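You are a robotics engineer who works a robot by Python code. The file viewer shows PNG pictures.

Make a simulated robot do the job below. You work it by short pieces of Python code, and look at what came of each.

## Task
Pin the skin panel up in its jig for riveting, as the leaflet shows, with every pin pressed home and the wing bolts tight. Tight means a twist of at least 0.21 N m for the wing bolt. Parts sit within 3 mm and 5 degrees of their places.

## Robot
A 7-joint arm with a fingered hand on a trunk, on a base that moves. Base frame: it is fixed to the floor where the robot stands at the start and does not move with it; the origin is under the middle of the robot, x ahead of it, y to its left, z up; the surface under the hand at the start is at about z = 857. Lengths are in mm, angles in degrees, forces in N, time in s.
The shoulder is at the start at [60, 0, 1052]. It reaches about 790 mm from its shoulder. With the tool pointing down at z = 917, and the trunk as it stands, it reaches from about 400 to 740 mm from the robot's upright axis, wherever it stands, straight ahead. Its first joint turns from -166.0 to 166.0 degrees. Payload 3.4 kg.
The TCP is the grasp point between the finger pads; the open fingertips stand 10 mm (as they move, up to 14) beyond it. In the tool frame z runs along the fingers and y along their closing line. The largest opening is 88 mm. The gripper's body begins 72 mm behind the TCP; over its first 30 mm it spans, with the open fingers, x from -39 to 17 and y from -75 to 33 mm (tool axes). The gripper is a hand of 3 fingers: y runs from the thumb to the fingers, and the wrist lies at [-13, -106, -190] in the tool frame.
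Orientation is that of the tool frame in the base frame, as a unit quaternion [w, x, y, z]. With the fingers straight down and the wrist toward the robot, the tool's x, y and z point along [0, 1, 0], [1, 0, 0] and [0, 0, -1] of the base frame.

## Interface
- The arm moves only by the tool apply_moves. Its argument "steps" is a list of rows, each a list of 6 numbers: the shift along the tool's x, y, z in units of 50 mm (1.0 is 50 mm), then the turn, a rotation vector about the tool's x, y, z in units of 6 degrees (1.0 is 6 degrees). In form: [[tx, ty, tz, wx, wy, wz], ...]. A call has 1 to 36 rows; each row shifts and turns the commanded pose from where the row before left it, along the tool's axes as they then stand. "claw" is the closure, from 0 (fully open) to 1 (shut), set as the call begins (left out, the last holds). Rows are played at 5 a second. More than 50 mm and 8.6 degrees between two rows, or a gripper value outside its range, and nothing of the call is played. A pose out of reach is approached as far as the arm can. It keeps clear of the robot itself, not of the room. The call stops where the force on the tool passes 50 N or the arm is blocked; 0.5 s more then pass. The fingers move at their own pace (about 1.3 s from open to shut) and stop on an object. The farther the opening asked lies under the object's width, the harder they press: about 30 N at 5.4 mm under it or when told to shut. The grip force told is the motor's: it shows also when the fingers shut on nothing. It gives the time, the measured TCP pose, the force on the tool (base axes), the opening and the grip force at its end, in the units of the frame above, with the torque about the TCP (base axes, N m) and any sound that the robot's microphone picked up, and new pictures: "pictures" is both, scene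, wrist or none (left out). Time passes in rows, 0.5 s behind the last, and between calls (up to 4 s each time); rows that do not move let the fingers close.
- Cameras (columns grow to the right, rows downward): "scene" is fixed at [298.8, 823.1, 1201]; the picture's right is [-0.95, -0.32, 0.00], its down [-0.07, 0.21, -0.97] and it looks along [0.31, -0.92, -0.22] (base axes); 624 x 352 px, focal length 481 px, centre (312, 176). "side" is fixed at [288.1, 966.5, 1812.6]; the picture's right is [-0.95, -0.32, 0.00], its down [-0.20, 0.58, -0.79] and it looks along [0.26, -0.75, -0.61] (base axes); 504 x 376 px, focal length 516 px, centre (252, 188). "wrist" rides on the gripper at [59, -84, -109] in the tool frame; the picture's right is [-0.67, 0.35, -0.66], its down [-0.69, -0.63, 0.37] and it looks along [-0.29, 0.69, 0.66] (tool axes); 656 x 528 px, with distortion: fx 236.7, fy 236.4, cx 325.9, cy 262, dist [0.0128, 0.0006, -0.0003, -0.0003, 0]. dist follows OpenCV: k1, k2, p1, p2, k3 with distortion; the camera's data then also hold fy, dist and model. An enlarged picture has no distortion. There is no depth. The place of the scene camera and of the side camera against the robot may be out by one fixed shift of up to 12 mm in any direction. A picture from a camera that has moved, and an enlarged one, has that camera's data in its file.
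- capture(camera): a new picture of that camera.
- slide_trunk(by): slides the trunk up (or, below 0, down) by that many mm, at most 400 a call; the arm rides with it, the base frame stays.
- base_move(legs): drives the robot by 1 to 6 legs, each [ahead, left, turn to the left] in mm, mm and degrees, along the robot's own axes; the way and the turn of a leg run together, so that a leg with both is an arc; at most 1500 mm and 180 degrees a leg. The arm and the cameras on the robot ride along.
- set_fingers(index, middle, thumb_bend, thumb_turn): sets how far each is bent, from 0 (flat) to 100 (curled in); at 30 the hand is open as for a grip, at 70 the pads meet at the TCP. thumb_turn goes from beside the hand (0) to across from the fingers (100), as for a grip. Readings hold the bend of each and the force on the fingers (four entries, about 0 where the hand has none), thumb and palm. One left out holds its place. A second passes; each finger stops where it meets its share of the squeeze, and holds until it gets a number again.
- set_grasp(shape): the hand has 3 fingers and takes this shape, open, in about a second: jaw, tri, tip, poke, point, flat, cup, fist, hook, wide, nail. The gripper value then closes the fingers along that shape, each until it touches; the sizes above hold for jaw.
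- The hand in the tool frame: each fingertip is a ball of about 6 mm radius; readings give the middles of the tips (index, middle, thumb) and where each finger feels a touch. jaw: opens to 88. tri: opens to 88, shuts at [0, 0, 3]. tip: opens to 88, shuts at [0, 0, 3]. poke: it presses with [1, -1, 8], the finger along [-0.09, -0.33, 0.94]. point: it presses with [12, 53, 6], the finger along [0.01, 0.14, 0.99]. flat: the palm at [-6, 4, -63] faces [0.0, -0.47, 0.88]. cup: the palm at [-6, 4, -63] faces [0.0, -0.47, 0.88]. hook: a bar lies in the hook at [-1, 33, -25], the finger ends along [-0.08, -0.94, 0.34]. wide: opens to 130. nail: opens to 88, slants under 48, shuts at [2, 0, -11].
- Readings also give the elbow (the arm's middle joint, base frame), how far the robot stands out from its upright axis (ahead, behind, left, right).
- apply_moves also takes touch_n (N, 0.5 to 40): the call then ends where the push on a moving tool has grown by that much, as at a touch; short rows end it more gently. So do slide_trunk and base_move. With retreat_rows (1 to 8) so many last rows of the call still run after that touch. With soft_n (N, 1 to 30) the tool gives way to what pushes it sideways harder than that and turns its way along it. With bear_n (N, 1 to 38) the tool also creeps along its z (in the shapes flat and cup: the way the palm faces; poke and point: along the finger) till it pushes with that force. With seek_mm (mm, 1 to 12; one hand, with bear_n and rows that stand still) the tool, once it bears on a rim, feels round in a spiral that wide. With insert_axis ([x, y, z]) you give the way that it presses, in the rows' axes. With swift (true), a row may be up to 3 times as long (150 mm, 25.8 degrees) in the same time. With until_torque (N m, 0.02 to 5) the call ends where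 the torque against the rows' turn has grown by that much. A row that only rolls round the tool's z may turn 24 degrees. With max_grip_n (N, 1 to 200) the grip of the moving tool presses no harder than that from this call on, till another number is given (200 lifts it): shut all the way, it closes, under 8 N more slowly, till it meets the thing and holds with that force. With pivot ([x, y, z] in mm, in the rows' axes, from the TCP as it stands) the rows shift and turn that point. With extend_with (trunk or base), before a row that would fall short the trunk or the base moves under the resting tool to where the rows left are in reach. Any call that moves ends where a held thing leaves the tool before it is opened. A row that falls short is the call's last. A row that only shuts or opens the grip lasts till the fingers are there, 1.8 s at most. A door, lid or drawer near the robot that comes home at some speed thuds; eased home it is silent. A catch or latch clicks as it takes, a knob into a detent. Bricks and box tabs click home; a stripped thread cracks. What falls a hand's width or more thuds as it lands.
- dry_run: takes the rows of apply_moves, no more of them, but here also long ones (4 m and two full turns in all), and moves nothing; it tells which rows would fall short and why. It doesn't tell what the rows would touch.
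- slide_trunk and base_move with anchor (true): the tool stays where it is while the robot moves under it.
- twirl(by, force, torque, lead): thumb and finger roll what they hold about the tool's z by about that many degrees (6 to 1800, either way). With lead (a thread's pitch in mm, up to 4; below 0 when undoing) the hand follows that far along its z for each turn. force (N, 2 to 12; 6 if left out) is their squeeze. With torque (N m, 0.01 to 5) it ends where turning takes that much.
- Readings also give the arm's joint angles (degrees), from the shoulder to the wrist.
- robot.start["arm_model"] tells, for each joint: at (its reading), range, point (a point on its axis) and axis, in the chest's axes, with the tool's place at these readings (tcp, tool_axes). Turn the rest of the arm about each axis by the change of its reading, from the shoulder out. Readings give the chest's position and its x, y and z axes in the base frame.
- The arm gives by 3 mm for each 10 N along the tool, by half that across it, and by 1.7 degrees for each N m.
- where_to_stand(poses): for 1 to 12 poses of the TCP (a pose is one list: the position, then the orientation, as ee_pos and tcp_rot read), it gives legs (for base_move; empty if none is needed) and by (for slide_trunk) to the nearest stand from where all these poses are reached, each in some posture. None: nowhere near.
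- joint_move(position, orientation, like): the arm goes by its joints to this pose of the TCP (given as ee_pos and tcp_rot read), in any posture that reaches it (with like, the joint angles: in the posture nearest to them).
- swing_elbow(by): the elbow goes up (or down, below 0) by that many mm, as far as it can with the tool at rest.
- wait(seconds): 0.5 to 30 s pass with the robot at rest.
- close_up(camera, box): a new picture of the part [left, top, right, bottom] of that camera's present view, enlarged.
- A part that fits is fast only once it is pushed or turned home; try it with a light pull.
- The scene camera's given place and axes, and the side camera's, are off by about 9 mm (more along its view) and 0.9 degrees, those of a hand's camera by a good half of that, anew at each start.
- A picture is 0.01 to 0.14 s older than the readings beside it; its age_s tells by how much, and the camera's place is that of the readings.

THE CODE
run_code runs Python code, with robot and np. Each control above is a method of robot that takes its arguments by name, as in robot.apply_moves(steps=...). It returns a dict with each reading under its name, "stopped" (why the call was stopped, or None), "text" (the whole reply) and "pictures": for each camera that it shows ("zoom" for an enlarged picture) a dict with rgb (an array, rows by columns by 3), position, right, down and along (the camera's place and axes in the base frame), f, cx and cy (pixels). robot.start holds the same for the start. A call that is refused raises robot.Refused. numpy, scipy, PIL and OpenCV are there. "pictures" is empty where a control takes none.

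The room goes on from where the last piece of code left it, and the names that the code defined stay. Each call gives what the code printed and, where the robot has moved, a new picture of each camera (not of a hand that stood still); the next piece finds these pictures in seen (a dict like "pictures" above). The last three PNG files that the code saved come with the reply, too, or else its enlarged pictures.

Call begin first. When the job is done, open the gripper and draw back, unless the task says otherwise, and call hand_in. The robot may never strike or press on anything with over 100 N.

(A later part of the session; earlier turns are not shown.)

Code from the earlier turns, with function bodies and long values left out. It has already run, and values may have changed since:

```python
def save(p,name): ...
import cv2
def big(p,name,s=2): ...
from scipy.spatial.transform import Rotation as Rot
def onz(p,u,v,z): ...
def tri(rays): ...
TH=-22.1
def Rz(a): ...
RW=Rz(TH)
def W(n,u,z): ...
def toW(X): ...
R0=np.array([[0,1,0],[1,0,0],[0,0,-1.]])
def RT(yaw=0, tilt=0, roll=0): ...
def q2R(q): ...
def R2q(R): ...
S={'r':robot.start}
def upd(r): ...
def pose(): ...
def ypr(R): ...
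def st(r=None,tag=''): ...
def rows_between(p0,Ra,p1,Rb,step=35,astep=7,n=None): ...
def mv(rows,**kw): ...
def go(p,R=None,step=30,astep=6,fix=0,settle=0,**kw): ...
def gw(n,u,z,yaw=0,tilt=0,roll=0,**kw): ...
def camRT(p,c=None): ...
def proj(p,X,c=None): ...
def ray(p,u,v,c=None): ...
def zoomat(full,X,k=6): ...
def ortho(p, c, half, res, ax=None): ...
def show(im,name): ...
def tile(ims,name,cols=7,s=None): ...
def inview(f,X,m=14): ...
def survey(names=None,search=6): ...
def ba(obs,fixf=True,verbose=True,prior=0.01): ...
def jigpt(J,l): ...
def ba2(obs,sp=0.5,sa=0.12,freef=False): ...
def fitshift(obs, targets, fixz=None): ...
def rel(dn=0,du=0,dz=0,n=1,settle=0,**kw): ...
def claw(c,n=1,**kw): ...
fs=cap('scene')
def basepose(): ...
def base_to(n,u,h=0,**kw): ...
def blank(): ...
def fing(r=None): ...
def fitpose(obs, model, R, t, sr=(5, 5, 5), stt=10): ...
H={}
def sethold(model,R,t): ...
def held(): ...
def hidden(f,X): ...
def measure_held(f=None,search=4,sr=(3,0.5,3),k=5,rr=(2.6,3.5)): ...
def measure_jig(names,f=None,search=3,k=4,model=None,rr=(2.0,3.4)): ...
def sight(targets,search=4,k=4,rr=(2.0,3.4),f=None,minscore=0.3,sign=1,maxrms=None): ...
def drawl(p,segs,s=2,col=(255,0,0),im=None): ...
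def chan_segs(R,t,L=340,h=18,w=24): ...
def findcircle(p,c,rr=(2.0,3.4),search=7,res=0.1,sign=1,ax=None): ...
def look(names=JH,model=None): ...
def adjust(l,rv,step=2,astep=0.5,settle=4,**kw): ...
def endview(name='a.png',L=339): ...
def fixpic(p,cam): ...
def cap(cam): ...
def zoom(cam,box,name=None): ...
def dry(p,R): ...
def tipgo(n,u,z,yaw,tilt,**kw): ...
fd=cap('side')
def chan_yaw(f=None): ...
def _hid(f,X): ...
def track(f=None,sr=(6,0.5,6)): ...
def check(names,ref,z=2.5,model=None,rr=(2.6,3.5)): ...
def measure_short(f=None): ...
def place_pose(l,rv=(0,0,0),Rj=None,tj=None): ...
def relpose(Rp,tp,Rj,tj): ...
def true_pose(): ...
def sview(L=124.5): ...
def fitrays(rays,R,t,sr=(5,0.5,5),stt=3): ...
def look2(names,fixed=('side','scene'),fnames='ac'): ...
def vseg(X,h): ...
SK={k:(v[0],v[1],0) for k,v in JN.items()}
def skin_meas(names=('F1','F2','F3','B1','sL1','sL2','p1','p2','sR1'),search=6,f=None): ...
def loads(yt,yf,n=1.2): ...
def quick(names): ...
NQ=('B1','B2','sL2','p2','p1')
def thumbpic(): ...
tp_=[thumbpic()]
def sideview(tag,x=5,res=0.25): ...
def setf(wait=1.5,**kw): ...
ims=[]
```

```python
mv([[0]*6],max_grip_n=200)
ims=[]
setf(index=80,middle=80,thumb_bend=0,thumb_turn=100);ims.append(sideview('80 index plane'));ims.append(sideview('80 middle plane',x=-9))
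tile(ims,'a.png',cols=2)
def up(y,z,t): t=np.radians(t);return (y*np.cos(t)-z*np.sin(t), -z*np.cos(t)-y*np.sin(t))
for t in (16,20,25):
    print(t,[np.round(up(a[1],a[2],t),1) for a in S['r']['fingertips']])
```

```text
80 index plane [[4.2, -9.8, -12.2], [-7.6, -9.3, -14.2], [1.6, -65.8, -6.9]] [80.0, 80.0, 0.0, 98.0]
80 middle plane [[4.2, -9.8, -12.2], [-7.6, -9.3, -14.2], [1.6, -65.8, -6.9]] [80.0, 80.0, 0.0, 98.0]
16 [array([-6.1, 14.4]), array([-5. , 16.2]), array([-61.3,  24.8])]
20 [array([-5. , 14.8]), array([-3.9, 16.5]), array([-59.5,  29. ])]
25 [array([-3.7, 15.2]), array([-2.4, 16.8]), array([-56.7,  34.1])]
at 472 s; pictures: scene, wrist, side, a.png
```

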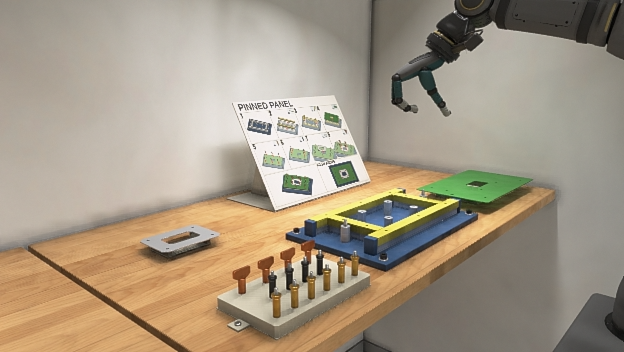

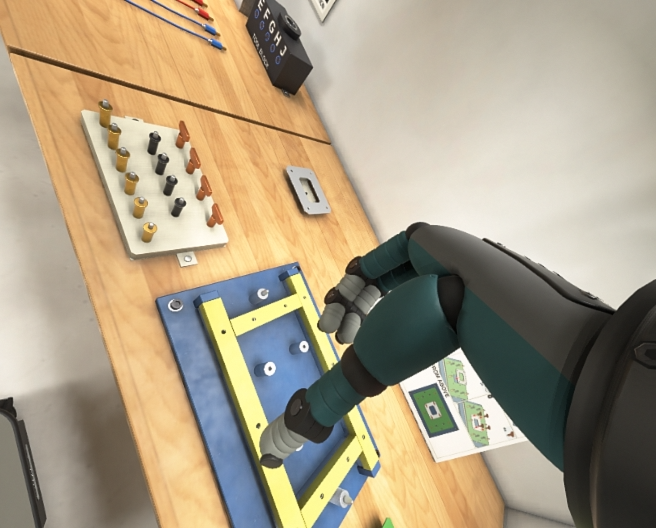

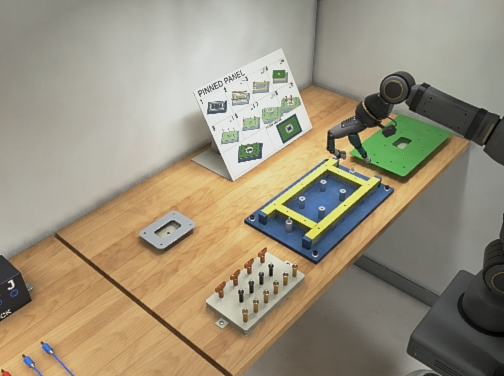

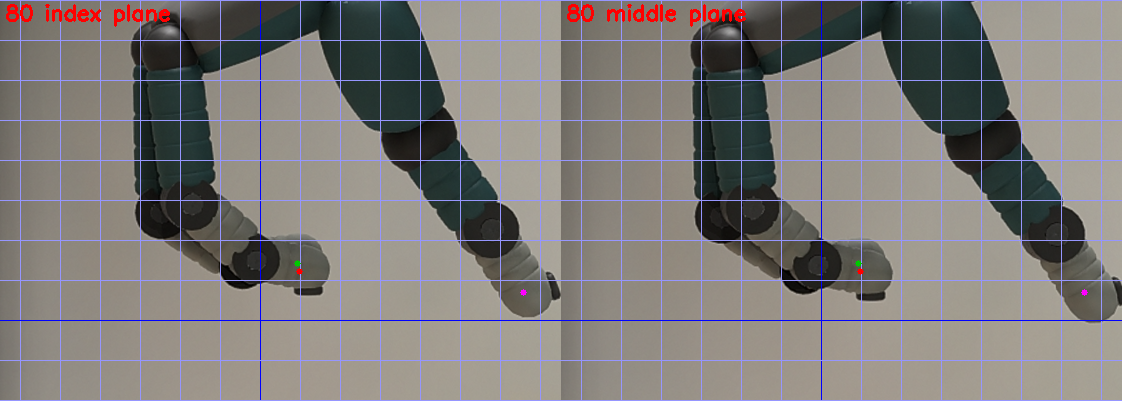

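```python
setf(index=81,middle=80);fing()
gw(470,0,1050,40,0);base_to(-10,-335)
gw(500,-420,1000,70,-15,step=20,astep=4);gw(495,-445,935,90,-26,step=15,astep=3,settle=1);st();print(S['r']['joint angles'],toW(S['r']['elbow']))
z=zoomat(fd,W(500,-425,882.6),4);im,_=ortho(z,W(500,-425,882.6),(120,200),0.5);show(im,'a.png')
```

```text
tips [[4.1, -10.7, -13.3], [-7.6, -9.3, -14.2], [1.6, -65.8, -6.9]] ff [0.0, 0.0, 0.1, 0.0, 0.0, 0.0] touch None bend [81.0, 80.0, 0.0, 98.0]
base [ -12.9 -339.9    0.1] None
 W [ 493.2 -447.6  934.1] ypr [ 90.5 -26.5   0.1] F [ 0.8  0.4 -0.1] M [-0.01 -0.    0.01] w 40.1 gf 0.1 stop: None 
[2.7, 31.4, -19.2, 67.7, 19.8, 86.3, -111.9] [ 213.56 -353.42 1159.9 ]
at 483 s; pictures: scene, wrist, side, a.png
```

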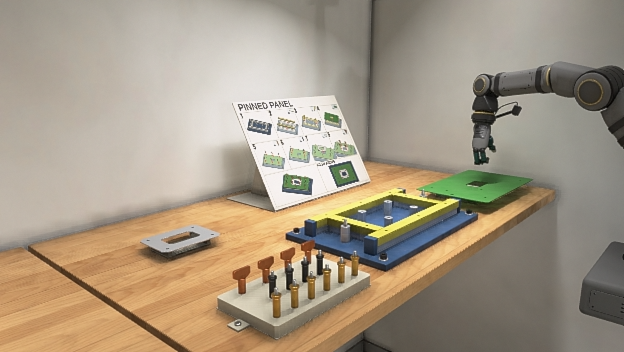

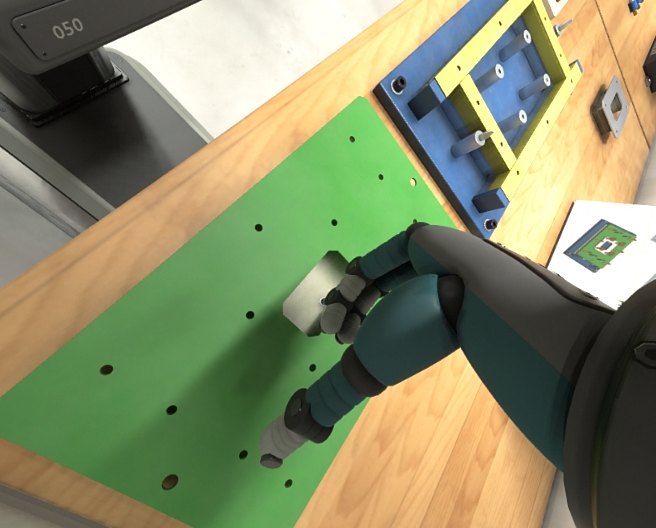

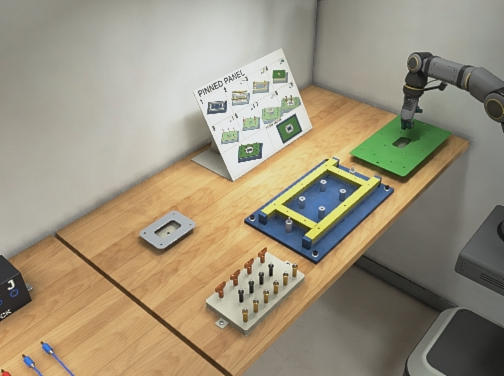

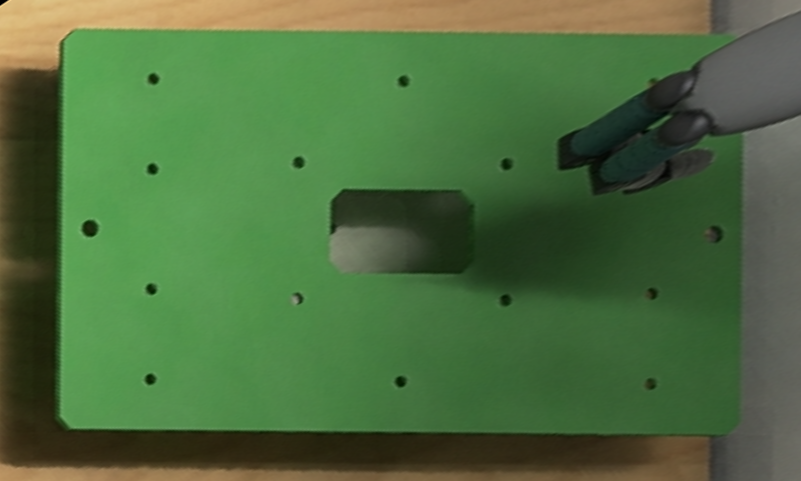

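```python
POLY=np.array([(255,470),(258,435),(285,395),(340,355),(318,335),(322,295),(350,255),(410,218),(490,232),(615,295),(656,270),(656,528),(560,528),(555,470),(455,358),(375,400),(330,445),(285,475)],np.float32)
sethold(SK,Rz(TH-0.55),W(504.3,-426,882.6))
NK=('F1','F2','F3','sL1','sR1','p1','p3','sR2')
Rs,ts=skin_meas(NK,search=4)
def hookpose(Rs,ts,du,dz,tilt,xc=-4,roll=0):
    yw=np.degrees(Rot.from_matrix(RW.T@Rs).as_rotvec())[2]
    return ts+Rs@np.array([xc,du,0])+np.array([0,0,dz]),RT(90+yw,tilt,roll)
go(*hookpose(Rs,ts,-20,12,-26),step=10,settle=1);st();Rs,ts=skin_meas(NK,search=3)
r=go(*hookpose(Rs,ts,-20,-31,-26),step=2,touch_n=2.5);st();fing();Rs,ts=skin_meas(NK,search=3);print('TCP rel',Rs.T@(pose()[0]-ts))
z1=zoomat(fs,pose()[0]+[0,0,30],6);z2=zoomat(cap('wrist'),ts+Rs@[0,-25,0],3);show(np.hstack([z1['rgb'],z2['rgb'][88:440]]),'a.png')
```

```text
skin ['F1', 'F2', 'F3', 'sL1', 'sR1', 'p1', 'p3', 'sR2'] t_tool [-9.27 44.05 35.23] Rtool [ 20.9  -20.73 -89.16] world [ 502.14 -423.91  882.86] [-0.06  0.16 -0.58] 0.017
 W [ 498.5 -442.2  896. ] ypr [ 89.5 -25.7   0.1] F [-0.3 -0.2  0.4] M [ 0.01 -0.01  0.01] w 40.1 gf 0.0 stop: None 
skin [] t_tool [-9.27 44.05 35.23] Rtool [ 20.9  -20.73 -89.16] world [ 507.85 -418.04  845.06] [ 0.66  0.13 -1.57] nan
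STOPPED stopped in row 25: the force on the tool changed by as much as was asked; the commanded pose now lies on the row's line, as far along as the tool got
 W [ 503.5 -441.6  852.5] ypr [ 88.8 -25.7  -0.3] F [ 0.9 -0.1  1.4] M [-0.06 -0.06  0.  ] w 40.9 gf 0.3 stop: stopped in row 25: the force on the tool changed by as much as was asked; the commanded pose now lies on the row's line, as far along as the tool got 
   tips [[4.1, -10.7, -13.3], [-7.1, -7.8, -14.0], [6.9, -66.1, -7.2]] ff [0.0, 0.0, 0.0, 0.0, 0.6, 0.0] touch [None, None, [7.5, -63.7, -1.2]] bend [81.0, 80.0, 0.0, 99.0]
skin [] t_tool [-9.27 44.05 35.23] Rtool [ 20.9  -20.73 -89.16] world [ 513.43 -417.39  801.68] [ 0.77 -0.29 -2.  ] nan
TCP rel [ -8.8  -23.86  51.19]
at 489 s; pictures: scene, wrist, side, a.png
```

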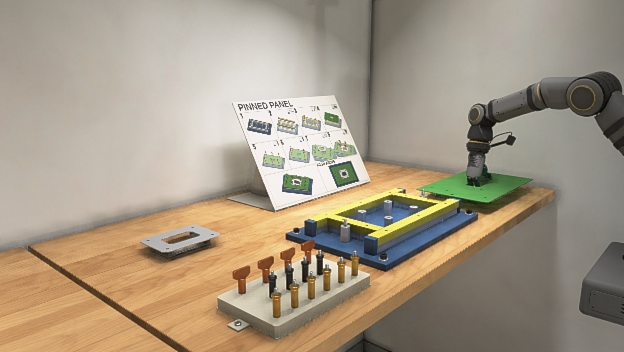

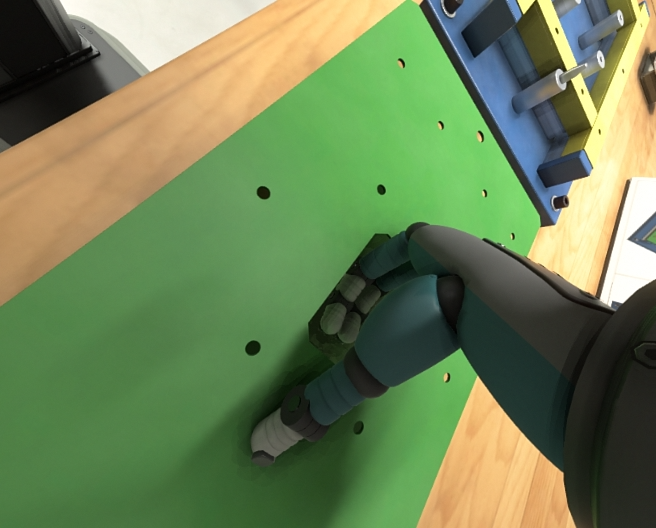

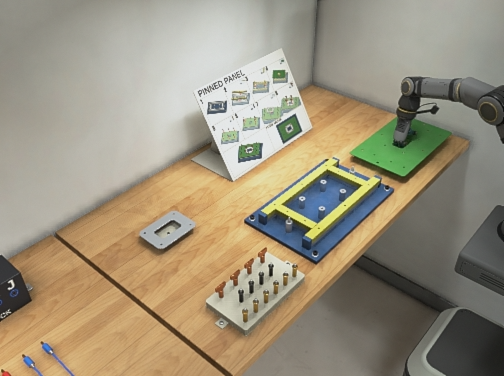

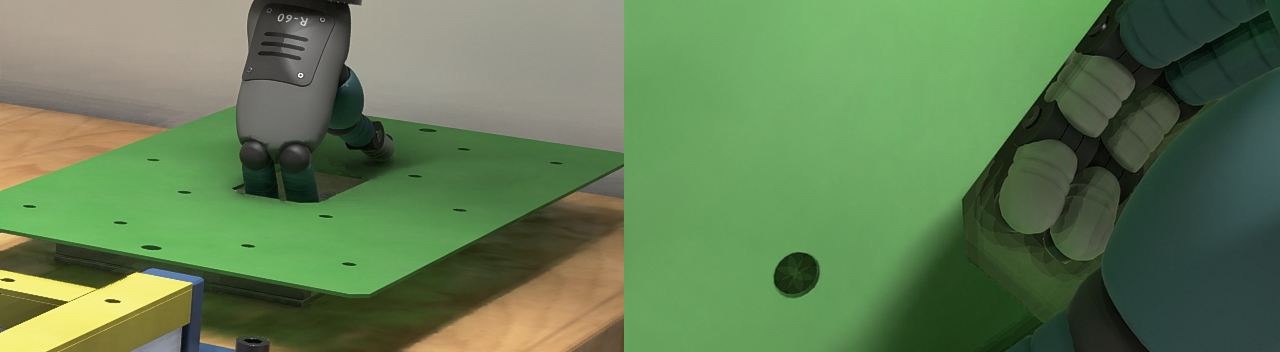

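```python
def skin_meas(names=NK,search=6,f=None,at=None,sr=(3,3,3)):
    f=f or cap('wrist');R,t=at or held();S['ax']=(R[:,0],R[:,1])
    T={k:t+R@np.array(SK[k]) for k in names};T={k:X for k,X in T.items() if inview(f,X) and not _hid(f,X)}
    o=sight(T,f=f,rr=(2.7,3.2),search=search,k=3);S['ax']=None
    if len(o)<3: raise RuntimeError('too few holes: %s'%list(o))
    R,t,e=fitpose(o,SK,R,t,sr=sr,stt=3);sethold(SK,R,t)
    print('skin',len(o),'world',toW(t),np.degrees(Rot.from_matrix(RW.T@R).as_rotvec()),'TCP rel',R.T@(pose()[0]-t),round(e,3))
    return R,t
rel(dz=3,n=2,settle=3);st();fing()
NK=('F1','F2','F3','sL1','sR1','p1','p3','sR2','p4','sL2')
Rs,ts=skin_meas(NK,search=6,at=(Rz(TH-0.58),W(502.5,-424.5,882.8)))
show(np.hstack(S['ims']),'a.png')
```

```text
W [ 502.3 -442.4  855.9] ypr [ 88.8 -25.7  -0.3] F [-0.3 -0.3 -0.6] M [-0.    0.01  0.04] w 41.3 gf 0.0 stop: None 
   tips [[4.1, -10.7, -13.3], [-7.1, -7.8, -14.0], [15.6, -65.1, -5.4]] ff [0.0, 0.0, 0.0, 0.0, 0.0, 0.0] touch None bend [81.0, 80.0, 3.0, 85.0]
skin 5 world [ 503.34 -424.52  882.67] [ 0.01 -0.09 -0.5 ] TCP rel [ -0.97 -17.94 -26.76] 0.031
at 491 s; pictures: scene, wrist, side, a.png
```

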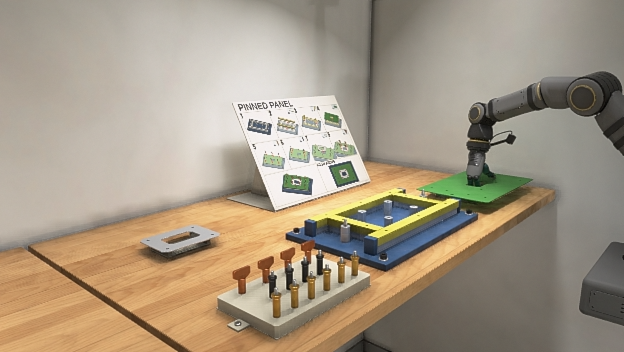

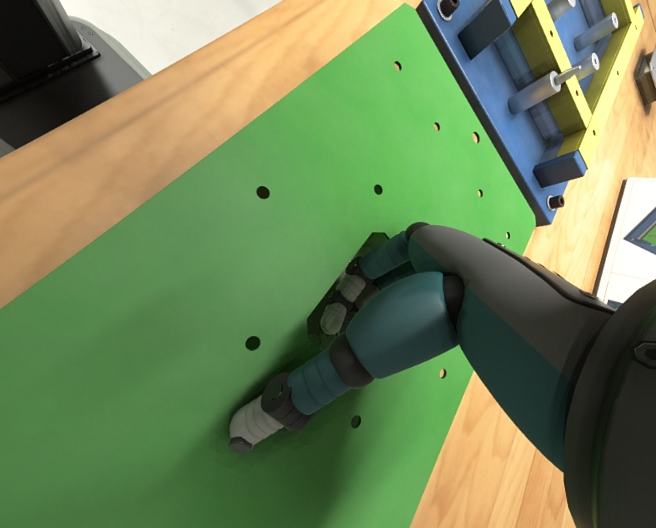

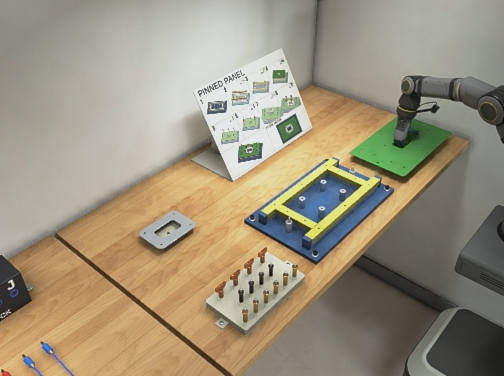

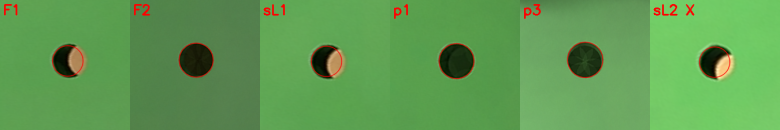

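```python
for i in range(4):
    upd(robot.wait(seconds=1));fing()
```

```text
tips [[4.1, -10.7, -13.3], [-7.1, -7.8, -14.0], [22.1, -66.7, -8.1]] ff [0.0, 0.0, 0.0, 0.0, 0.1, 0.1] touch None bend [81.0, 80.0, 0.0, 79.0]
   tips [[4.1, -10.7, -13.3], [-7.1, -7.8, -14.0], [22.1, -66.7, -8.1]] ff [0.1, 0.0, 0.0, 0.0, 0.0, 0.0] touch None bend [81.0, 80.0, 0.0, 80.0]
   tips [[4.1, -10.7, -13.3], [-7.1, -7.8, -14.0], [22.1, -66.7, -8.1]] ff [0.0, 0.0, 0.0, 0.0, 0.0, 0.1] touch None bend [81.0, 80.0, 0.0, 80.0]
   tips [[4.1, -10.7, -13.3], [-7.1, -7.8, -14.0], [22.1, -66.7, -8.1]] ff [0.0, 0.0, 0.1, 0.0, 0.0, 0.0] touch None bend [81.0, 80.0, 0.0, 80.0]
at 495 s; pictures: scene, wrist, side
```

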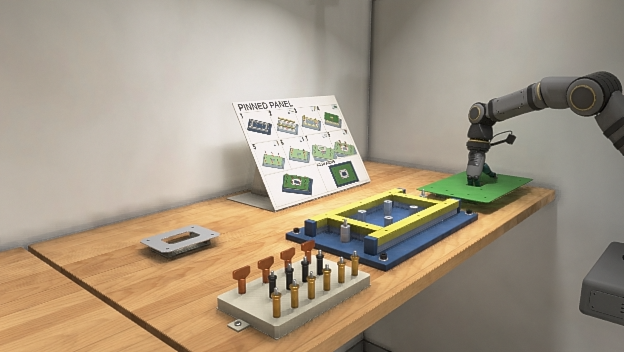

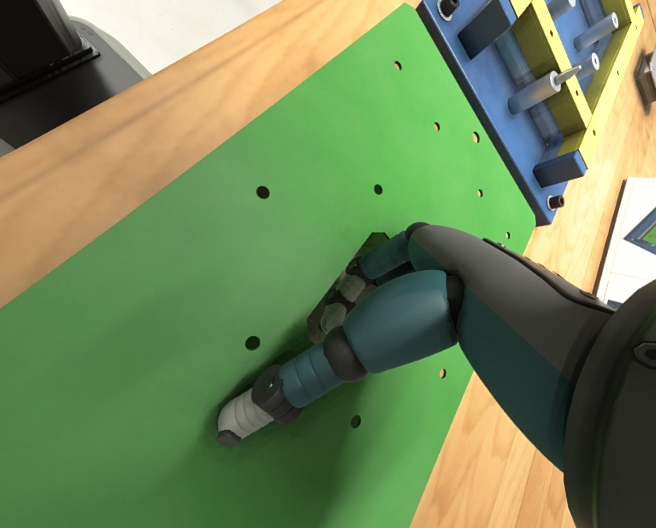

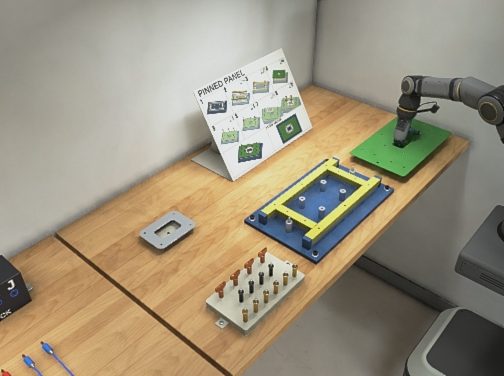

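```python
rel(dz=3,n=2)
setf(thumb_bend=3,thumb_turn=100,wait=2);fing()
for i in range(5):
    rel(dz=-1.5,n=2);r=upd(robot.wait(seconds=1));print(r['ee_pos'][2],toW(r['ft_force']));fing()
    if r['finger forces'][4]>3 or abs(r['fingertips'][2][0])>8: break
```

```text
tips [[4.1, -10.7, -13.3], [-7.1, -7.8, -14.0], [-0.7, -65.1, -5.3]] ff [0.1, 0.0, 0.0, 0.0, 0.1, 0.1] touch None bend [81.0, 80.0, 0.0, 100.0]
856.8 [0.3  0.34 0.1 ]
   tips [[4.1, -10.7, -13.3], [-7.1, -7.8, -14.0], [-0.7, -65.1, -5.3]] ff [0.1, 0.0, 0.0, 0.1, 0.1, 0.0] touch None bend [81.0, 80.0, 0.0, 100.0]
855.9 [0.93 0.38 0.3 ]
   tips [[4.1, -10.7, -13.3], [-7.1, -7.8, -14.0], [-0.7, -65.1, -5.3]] ff [0.0, 0.0, 0.0, 0.1, 0.1, 0.0] touch None bend [81.0, 80.0, 0.0, 100.0]
856.8 [ 0.32 -1.6   4.9 ]
   tips [[4.1, -10.7, -13.3], [-7.1, -7.8, -14.0], [-7.0, -61.5, -4.0]] ff [0.0, 0.0, 0.0, 0.1, 5.2, 0.0] touch [None, None, [-6.3, -59.2, 0.1]] bend [81.0, 80.0, 10.0, 100.0]
at 504 s; pictures: scene, wrist, side
```

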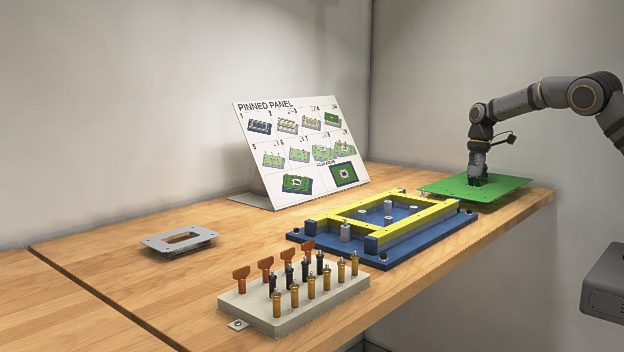

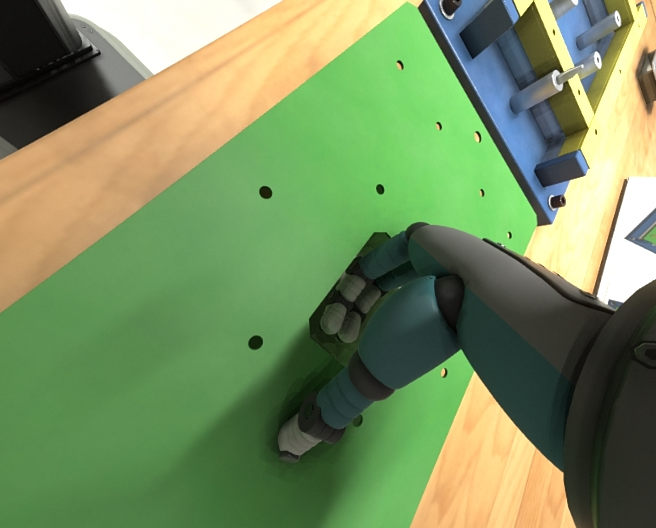

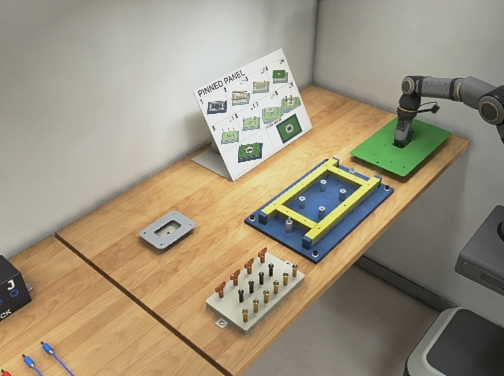

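```python
rel(dz=5,n=3);upd(robot.wait(seconds=1.5));fing()
setf(thumb_bend=0,index=78,middle=77,wait=1.5);fing()
setf(thumb_bend=7,index=80,middle=79,wait=1.5);fing()
for i in range(5):
    rel(dz=-1.5,n=2);r=upd(robot.wait(seconds=1));print(r['ee_pos'][2],toW(r['ft_force']));fing()
    if r['finger forces'][4]>3 or abs(r['fingertips'][2][0])>8: break
```

```text
tips [[4.1, -10.7, -13.3], [-7.1, -7.8, -14.0], [0.0, -64.3, -4.5]] ff [0.0, 0.0, 0.0, 0.0, 0.0, 0.0] touch None bend [81.0, 80.0, 4.0, 96.0]
   tips [[4.0, -8.4, -8.1], [-8.5, -5.1, -7.7], [0.0, -64.3, -4.5]] ff [0.1, 0.0, 0.1, 0.0, 0.0, 0.0] touch None bend [78.0, 77.0, 3.0, 96.0]
   tips [[3.9, -9.1, -12.5], [-9.5, -6.6, -11.6], [0.2, -62.6, -5.0]] ff [0.0, 0.0, 0.0, 0.0, 0.0, 0.0] touch None bend [80.0, 79.0, 7.0, 97.0]
857.8 [ 0.71 -0.14  0.  ]
   tips [[3.9, -9.1, -12.5], [-9.5, -6.6, -11.6], [0.2, -62.6, -5.0]] ff [0.1, 0.0, 0.0, 0.1, 0.0, 0.0] touch None bend [80.0, 79.0, 7.0, 97.0]
854.9 [ 0.24 -0.33  0.3 ]
   tips [[3.9, -9.1, -12.5], [-9.5, -6.6, -11.6], [-2.7, -63.8, -4.4]] ff [0.0, 0.0, 0.0, 0.0, 0.1, 0.0] touch None bend [80.0, 79.0, 0.0, 100.0]
855.3 [ 0.26 -0.65  1.9 ]
   tips [[3.9, -9.1, -12.5], [-9.5, -6.6, -11.6], [-7.5, -63.0, -5.7]] ff [0.0, 0.0, 0.0, 0.0, 1.6, 0.1] touch [None, None, [-7.9, -59.5, -1.0]] bend [80.0, 79.0, 0.0, 100.0]
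854.8 [-0.85 -0.02  2.5 ]
   tips [[3.9, -9.1, -12.5], [-9.5, -6.6, -11.6], [-7.5, -63.0, -5.7]] ff [0.0, 0.1, 0.1, 0.1, 2.4, 0.0] touch [None, None, [-7.7, -59.7, -0.3]] bend [80.0, 79.0, 0.0, 100.0]
853.9 [-1.13 -0.14  4.8 ]
   tips [[3.9, -9.1, -12.5], [-9.5, -6.6, -11.6], [-9.0, -62.7, -5.8]] ff [0.0, 0.0, 0.1, 0.1, 4.8, 0.1] touch [None, None, [-7.9, -61.2, -1.4]] bend [80.0, 79.0, 0.0, 100.0]
at 520 s; pictures: scene, wrist, side
```

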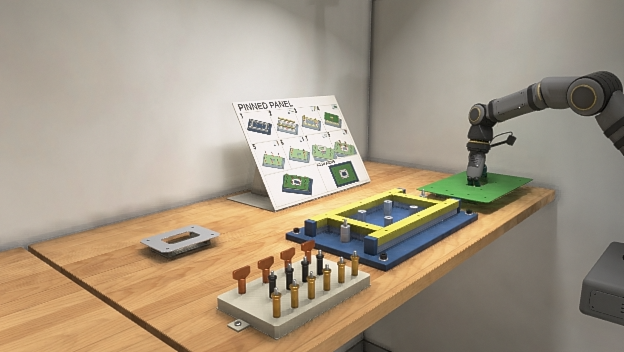

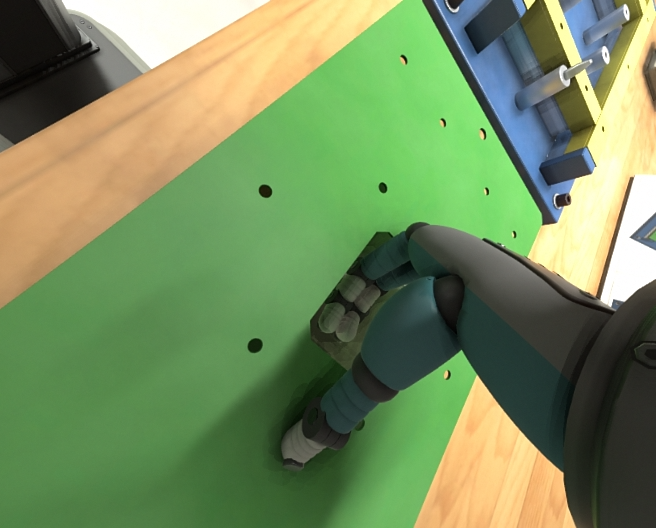

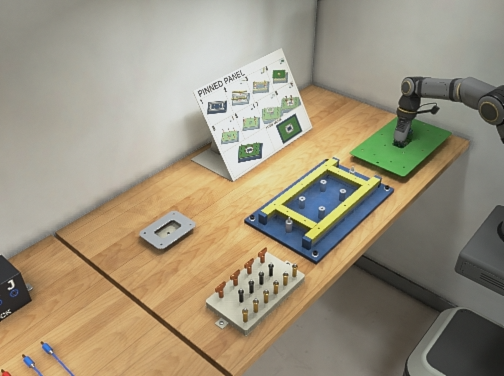

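```python
rel(dz=3,n=2,settle=3);st();fing()
Rs,ts=skin_meas(NK,search=4,at=(Rs,ts))
l=Rs.T@(pose()[0]-ts)
r=rel(dn=1-l[0],du=-20-l[1],dz=-26.3-l[2],n=3,settle=2);fing()
r=rel(du=-22,n=15,settle=3);st();fing()
Rs,ts=skin_meas(NK,search=4,at=(Rs,ts))
z1=zoomat(fs,pose()[0]+[0,0,30],6);z2=zoomat(cap('wrist'),ts+Rs@[0,-35,0],3);show(np.hstack([z1['rgb'],z2['rgb'][88:440]]),'a.png')
```

```text
W [ 502.1 -442.8  855.4] ypr [ 88.7 -25.9  -0.4] F [-0.5 -0.2  0.3] M [-0.07 -0.02 -0.06] w 39.7 gf 0.3 stop: None 
   tips [[3.9, -9.1, -12.5], [-9.5, -6.6, -11.6], [-9.0, -62.7, -5.8]] ff [0.1, 0.0, 0.0, 0.1, 1.1, 0.0] touch [None, None, [-8.7, -60.1, -1.5]] bend [80.0, 79.0, 0.0, 100.0]
skin 6 world [ 503.54 -424.46  883.21] [ 0.09 -0.02 -0.54] TCP rel [ -1.28 -18.43 -27.78] 0.045
   tips [[3.9, -9.1, -12.5], [-9.5, -6.6, -11.6], [-9.2, -59.6, -3.7]] ff [0.0, 0.0, 0.0, 0.0, 1.7, 0.1] touch [None, None, [-10.0, -58.4, 1.3]] bend [80.0, 79.0, 13.0, 100.0]
 W [ 505.  -464.9  857.1] ypr [ 88.6 -26.   -0.6] F [-0.6  1.   1.3] M [-0.07 -0.02 -0.05] w 37.7 gf 1.2 stop: None 
   tips [[3.9, -9.1, -12.5], [-9.5, -6.6, -11.6], [-8.0, -60.6, -4.3]] ff [0.1, 0.0, 0.0, 0.1, 1.3, 0.0] touch [None, None, [-7.4, -57.2, 1.8]] bend [80.0, 79.0, 10.0, 100.0]
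skin 8 world [ 504.03 -423.54  883.06] [ 0.03  0.06 -0.57] TCP rel [  1.4  -41.33 -25.93] 0.084
at 526 s; pictures: scene, wrist, side, a.png
```

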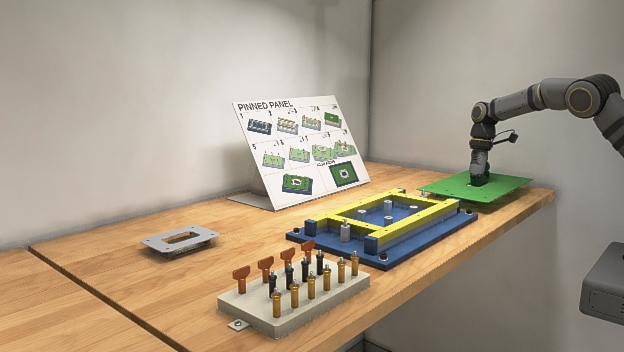

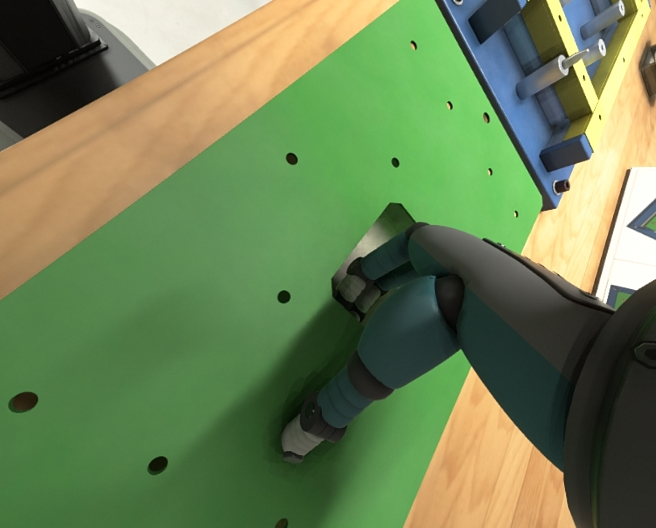

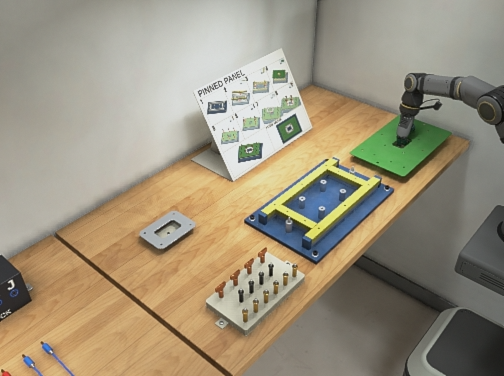

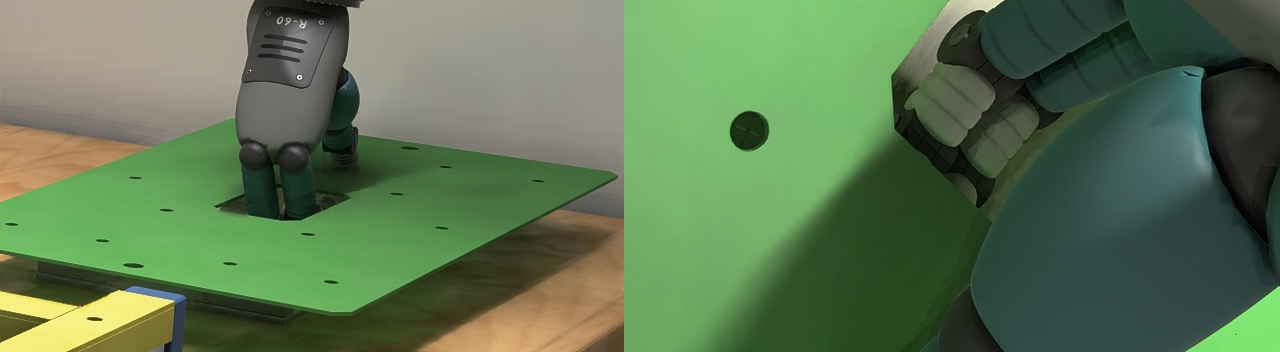

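```python
r=rel(du=-4,n=4,settle=1);st();fing()
def turn_about(X,rvW,n=4,settle=0,**kw):
    p,R=pose();Q=Rot.from_rotvec(np.radians(RW@np.array(rvW,float))).as_matrix()
    return mv(rows_between(p,R,X+Q@(p-X),Q@R,n=n)+[[0]*6]*settle,**kw)
def thumbX():
    p,R=pose();return p+R@np.array(S['r']['fingertips'][2])
for i in range(3):
    turn_about(thumbX(),(2,0,0),n=3);upd(robot.wait(seconds=1));st();fing()
    if sum(S['r']['finger forces'][:2])>3: break
Rs,ts=skin_meas(NK,search=6,at=(Rs,ts))
z1=zoomat(fs,pose()[0]+[0,0,30],4);save(z1,'a.png')
```

```text
W [ 504.  -469.   857.2] ypr [ 88.7 -25.8  -0.5] F [-0.4  0.2  1. ] M [-0.09  0.02  0.01] w 37.7 gf 0.2 stop: None 
   tips [[3.9, -9.1, -12.5], [-9.5, -6.6, -11.6], [-9.3, -60.1, -3.8]] ff [0.0, 0.0, 0.1, 0.1, 1.0, 0.0] touch [None, None, [-9.4, -58.6, 0.4]] bend [80.0, 79.0, 10.0, 100.0]
 W [ 502.5 -468.7  857.9] ypr [ 88.6 -23.9  -0.5] F [0.1 0.7 1.2] M [-0.11 -0.   -0.01] w 37.7 gf 0.8 stop: None 
   tips [[3.9, -9.1, -12.5], [-9.5, -6.6, -11.6], [-9.3, -60.1, -3.8]] ff [0.0, 0.1, 0.1, 0.0, 1.3, 0.0] touch [None, None, [-8.7, -57.7, 1.4]] bend [80.0, 79.0, 10.0, 100.0]
 W [ 505.4 -466.7  860.8] ypr [ 88.7 -21.9  -0.5] F [0.1 0.2 0.5] M [-0.05 -0.03 -0.01] w 37.1 gf 1.2 stop: None 
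   tips [[3.8, -11.4, -10.7], [-9.5, -6.6, -11.6], [-7.5, -60.8, -4.6]] ff [0.9, 0.0, 0.0, 0.1, 1.4, 0.1] touch [[4.1, -12.6, -15.9], None, [-7.4, -59.4, 1.9]] bend [80.0, 79.0, 9.0, 100.0]
 W [ 504.4 -466.6  862.6] ypr [ 88.7 -20.2  -0.4] F [-1.3  0.5 -2.2] M [-0.07  0.02  0.  ] w 37.4 gf 3.4 stop: None 
   tips [[3.8, -9.4, -11.0], [-7.8, -6.8, -11.6], [-7.9, -61.7, -4.9]] ff [2.6, 1.0, 0.0, 0.0, 1.7, 0.0] touch [[4.1, -11.5, -14.8], [-9.1, -7.9, -16.1], [-7.3, -59.4, 1.4]] bend [80.0, 79.0, 8.0, 100.0]
skin 8 world [ 503.95 -424.11  883.56] [ 0.15  0.01 -0.49] TCP rel [  0.83 -42.55 -20.85] 0.077
at 533 s; pictures: scene, wrist, side, a.png
```

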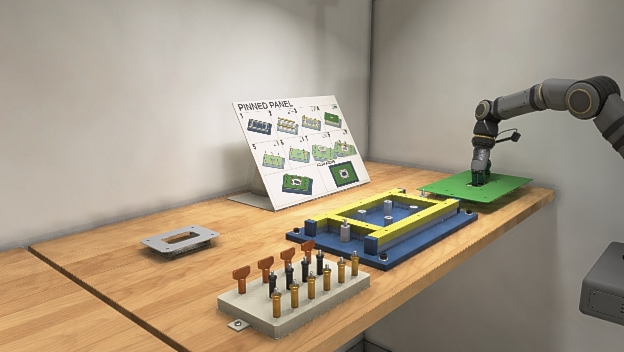

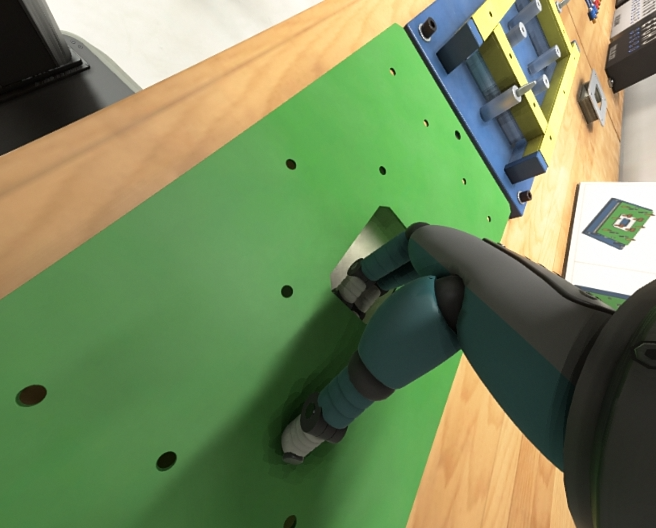

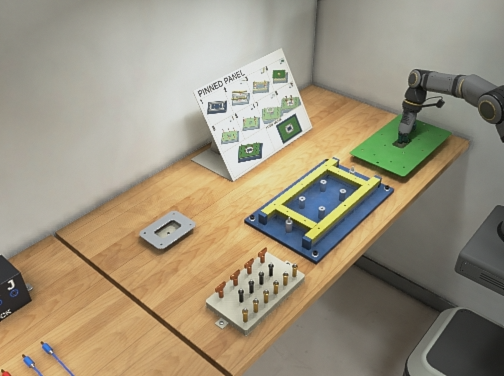

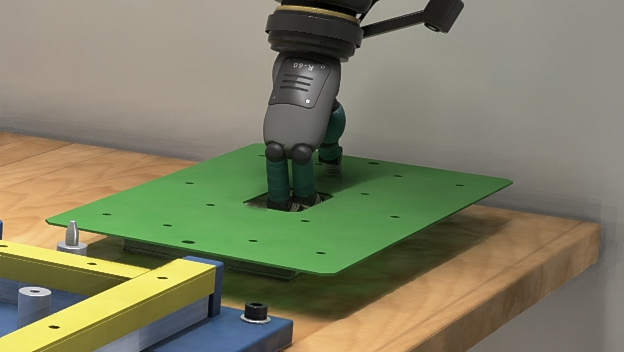

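```python
turn_about(thumbX(),(3,0,0),n=4);upd(robot.wait(seconds=1));st();fing()
Rs,ts=skin_meas(NK,search=8,at=(Rs,ts))
rel(dz=4,n=4);upd(robot.wait(seconds=1.5));st();fing()
def skin_track(names=None):
    f=cap('wrist');R,t=held();S['ax']=(R[:,0],R[:,1]);o={}
    for k in ('p3','F2','p1','sR1','F3'):
        X=t+R@np.array(SK[k])
        if not inview(f,X,30): continue
        d=findcircle(f,X,rr=(2.7,3.2),search=14,res=0.25);d['p']=f
        if d['score']>0.5: o[k]=d
    S['ax']=None
    if len(o)>=3: R,t,e=fitpose(o,SK,R,t,sr=(6,6,3),stt=1);sethold(SK,R,t)
    return skin_meas(names or NK,search=7,f=f)
Rs,ts=skin_track()
z1=zoomat(fs,pose()[0]+[0,0,30],4);save(z1,'a.png')
```

```text
W [ 504.7 -466.4  863.1] ypr [ 88.8 -16.8  -0.4] F [ 0.   1.3 -2.5] M [-0.18 -0.06  0.01] w 38.6 gf 5.3 stop: None 
   tips [[4.3, -10.0, -12.6], [-8.0, -9.0, -13.0], [-8.5, -62.2, -4.5]] ff [4.6, 2.0, 0.1, 0.0, 3.8, 0.1] touch [[4.2, -12.1, -16.0], [-7.7, -9.7, -17.0], [-8.4, -60.8, -0.5]] bend [80.0, 80.0, 6.0, 100.0]
skin 5 world [ 504.48 -425.51  887.92] [ 3.5   0.03 -0.54] TCP rel [  0.66 -42.29 -22.28] 0.013
 W [ 505.3 -466.5  867.4] ypr [ 88.8 -16.8  -0.4] F [-0.4 -0.5 -2.6] M [-0.18 -0.02 -0.03] w 38.5 gf 5.4 stop: None 
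   tips [[4.0, -10.4, -12.8], [-8.0, -9.0, -13.0], [-8.5, -62.2, -4.5]] ff [3.9, 2.8, 0.1, 0.0, 3.4, 0.1] touch [[4.2, -11.7, -16.6], [-8.0, -9.9, -16.8], [-8.6, -60.2, 0.5]] bend [81.0, 80.0, 6.0, 100.0]
skin 8 world [ 505.52 -425.68  892.28] [ 3.33  3.13 -0.72] TCP rel [  1.61 -42.15 -22.43] 0.018
at 537 s; pictures: scene, wrist, side, a.png
```

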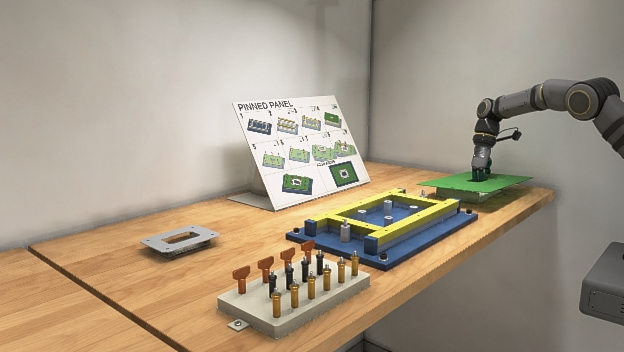

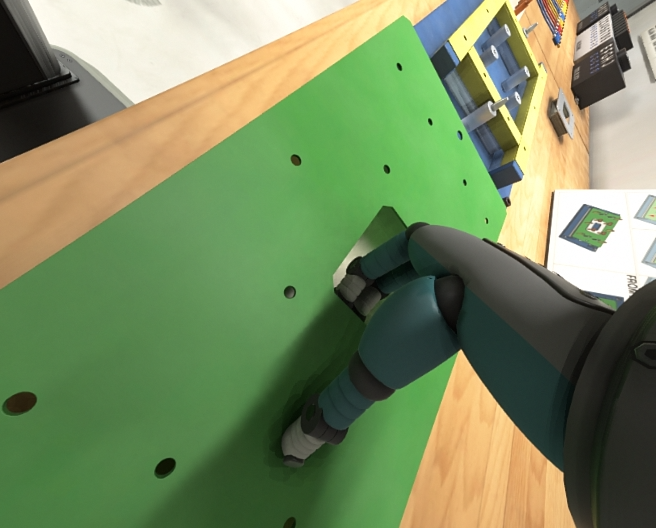

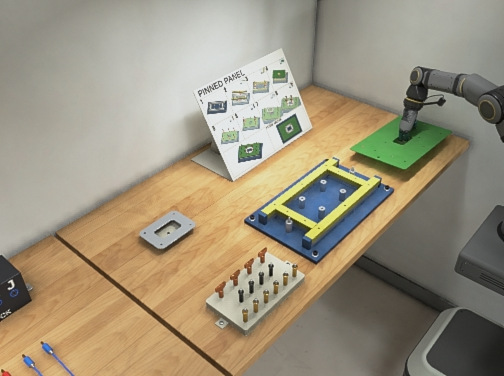

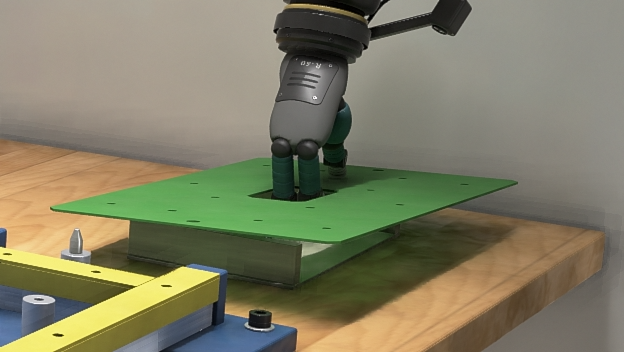

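```python
rel(dz=8,n=8);upd(robot.wait(seconds=1.5));st();fing();Rs,ts=skin_track()
rv=np.degrees(Rot.from_matrix(RW.T@Rs).as_rotvec())
turn_about(ts,(-rv[0],-min(max(rv[1],-6),6),0),n=10);upd(robot.wait(seconds=1.5));st();fing();Rs,ts=skin_track()
upd(robot.wait(seconds=6));fing();Rs,ts=skin_track()
z1=zoomat(fs,pose()[0]+[0,0,30],4);save(z1,'a.png')
```

```text
W [ 503.7 -465.8  878.9] ypr [ 88.8 -16.8  -0.4] F [ 0.6 -0.6 -3.2] M [-0.18  0.01 -0.01] w 38.4 gf 4.9 stop: None 
   tips [[4.2, -9.5, -11.6], [-8.1, -6.7, -12.8], [-8.5, -62.2, -4.5]] ff [2.4, 4.2, 0.0, 0.1, 3.0, 0.0] touch [[2.8, -12.4, -15.9], [-9.3, -8.3, -17.2], [-9.1, -60.7, -0.6]] bend [80.0, 79.0, 5.0, 100.0]
skin 8 world [ 505.24 -424.34  902.79] [ 2.94  1.93 -1.39] TCP rel [  0.22 -42.68 -21.75] 0.02
 W [ 505.  -466.6  880.5] ypr [ 88.1 -19.7  -2.6] F [ 0.2 -0.1 -3.9] M [-0.16 -0.    0.01] w 38.4 gf 4.5 stop: None 
   tips [[4.2, -9.5, -11.6], [-8.1, -6.7, -12.8], [-8.5, -62.2, -4.5]] ff [2.4, 4.1, 0.0, 0.0, 3.0, 0.1] touch [[3.5, -11.7, -16.9], [-9.4, -7.7, -17.5], [-9.5, -59.9, 1.1]] bend [80.0, 79.0, 5.0, 100.0]
skin 8 world [ 505.7  -423.91  902.24] [ 0.04 -0.01 -1.29] TCP rel [  0.3  -42.68 -21.71] 0.057
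   tips [[4.2, -9.5, -11.6], [-8.1, -6.7, -12.8], [-8.5, -62.2, -4.5]] ff [2.4, 4.2, 0.1, 0.1, 2.9, 0.0] touch [[2.9, -11.9, -16.2], [-8.4, -7.7, -16.8], [-8.6, -59.9, 0.4]] bend [80.0, 79.0, 5.0, 100.0]
skin 8 world [ 505.72 -423.91  902.23] [ 0.03 -0.01 -1.31] TCP rel [  0.3  -42.68 -21.71] 0.054
at 552 s; pictures: scene, wrist, side, a.png
```

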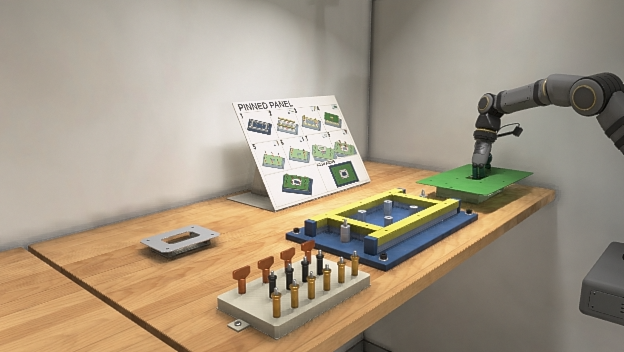

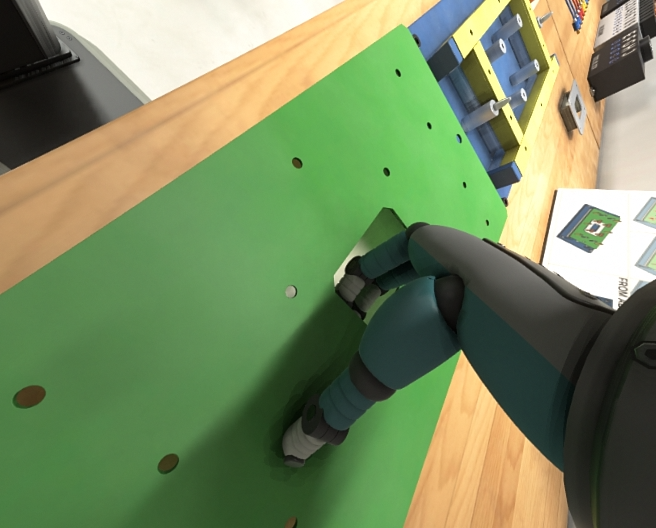

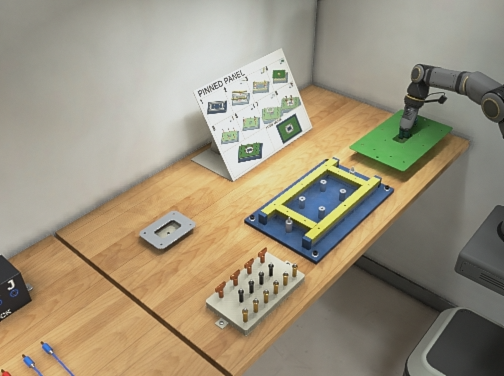

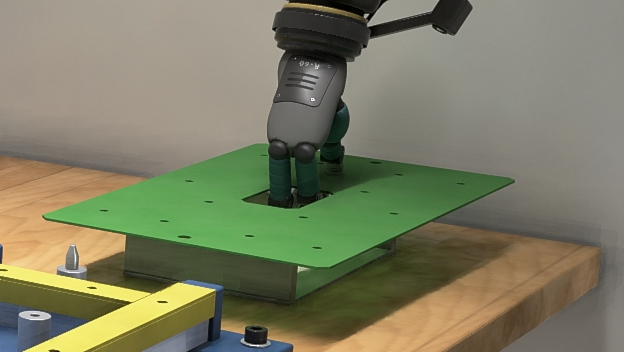

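```python
def smooth(p1,R1=None,n=30,settle=2,**kw):
    p0,Ra=pose();R1=Ra if R1 is None else R1
    rv=Rot.from_matrix(Ra.T@R1).as_rotvec();s=np.linspace(0,1,n+1);s=s-np.sin(2*np.pi*s)/(2*np.pi)
    rows=[]
    for a,b in zip(s[:-1],s[1:]):
        R=Ra@Rot.from_rotvec(rv*a).as_matrix()
        rows.append([float(x) for x in list(R.T@(p1-p0)*(b-a)/50)+list(np.degrees(rv)*(b-a)/6)])
    r=mv(rows+[[0]*6]*settle,**kw)
    if r['stopped']: print('STOPPED',r['stopped'])
    return r
S['RB']=np.eye(3)
pt,Rt_=place_pose((0,0,55));print(dry(pt,Rt_));print(dry(*place_pose((0,0,4))))
smooth(pose()[0]+[0,0,50],n=20);st();fing()
p0=pose()[0]
smooth(p0+(pt-p0)/3,Rt_,n=32);st();fing();Rs,ts=skin_track()
z1=zoomat(fs,pose()[0]+[0,0,30],3);save(z1,'a.png')
```

```text
would fall short: row 8 (row 8: the arm is stretched; short by 6.0 mm and 0.0 degrees; the last pose is in reach with the trunk moved by 50.0 mm; with extend_with the robot looks for a place from which the rows are in reach)
fingertips at the last pose, as now bent (base frame): [[467.0, -246.0, 945.0], [480.0, -248.0, 945.0], [460.0, -299.0, 956.0]]
every row is in reach
fingertips at the last pose, as now bent (base frame): [[467.0, -246.0, 894.0], [480.0, -248.0, 894.0], [460.0, -298.0, 905.0]]
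 W [ 505.1 -466.   930.6] ypr [ 88.1 -19.7  -2.6] F [ 0.4 -0.5 -3.9] M [-0.15  0.04 -0.02] w 38.4 gf 4.7 stop: None 
   tips [[4.2, -9.5, -11.6], [-8.1, -6.7, -12.8], [-8.5, -62.2, -4.5]] ff [2.5, 4.2, 0.0, 0.0, 2.9, 0.0] touch [[2.6, -12.7, -16.6], [-8.8, -7.2, -16.7], [-9.0, -59.2, 0.4]] bend [80.0, 79.0, 5.0, 100.0]
 W [ 513.2 -327.3  930.2] ypr [ 89.3 -19.6  -2. ] F [ 1.   0.3 -3.7] M [-0.15 -0.01 -0.01] w 38.4 gf 4.9 stop: None 
   tips [[4.2, -9.5, -11.6], [-8.1, -6.7, -12.8], [-8.5, -62.2, -4.5]] ff [2.5, 4.2, 0.0, 0.0, 3.0, 0.1] touch [[3.5, -11.7, -15.9], [-9.1, -7.4, -17.1], [-8.6, -59.1, 0.0]] bend [80.0, 79.0, 5.0, 100.0]
skin 8 world [ 513.37 -284.51  952.01] [ 0.07  0.49 -0.37] TCP rel [  0.32 -42.77 -21.76] 0.108
at 563 s; pictures: scene, wrist, side, a.png
```

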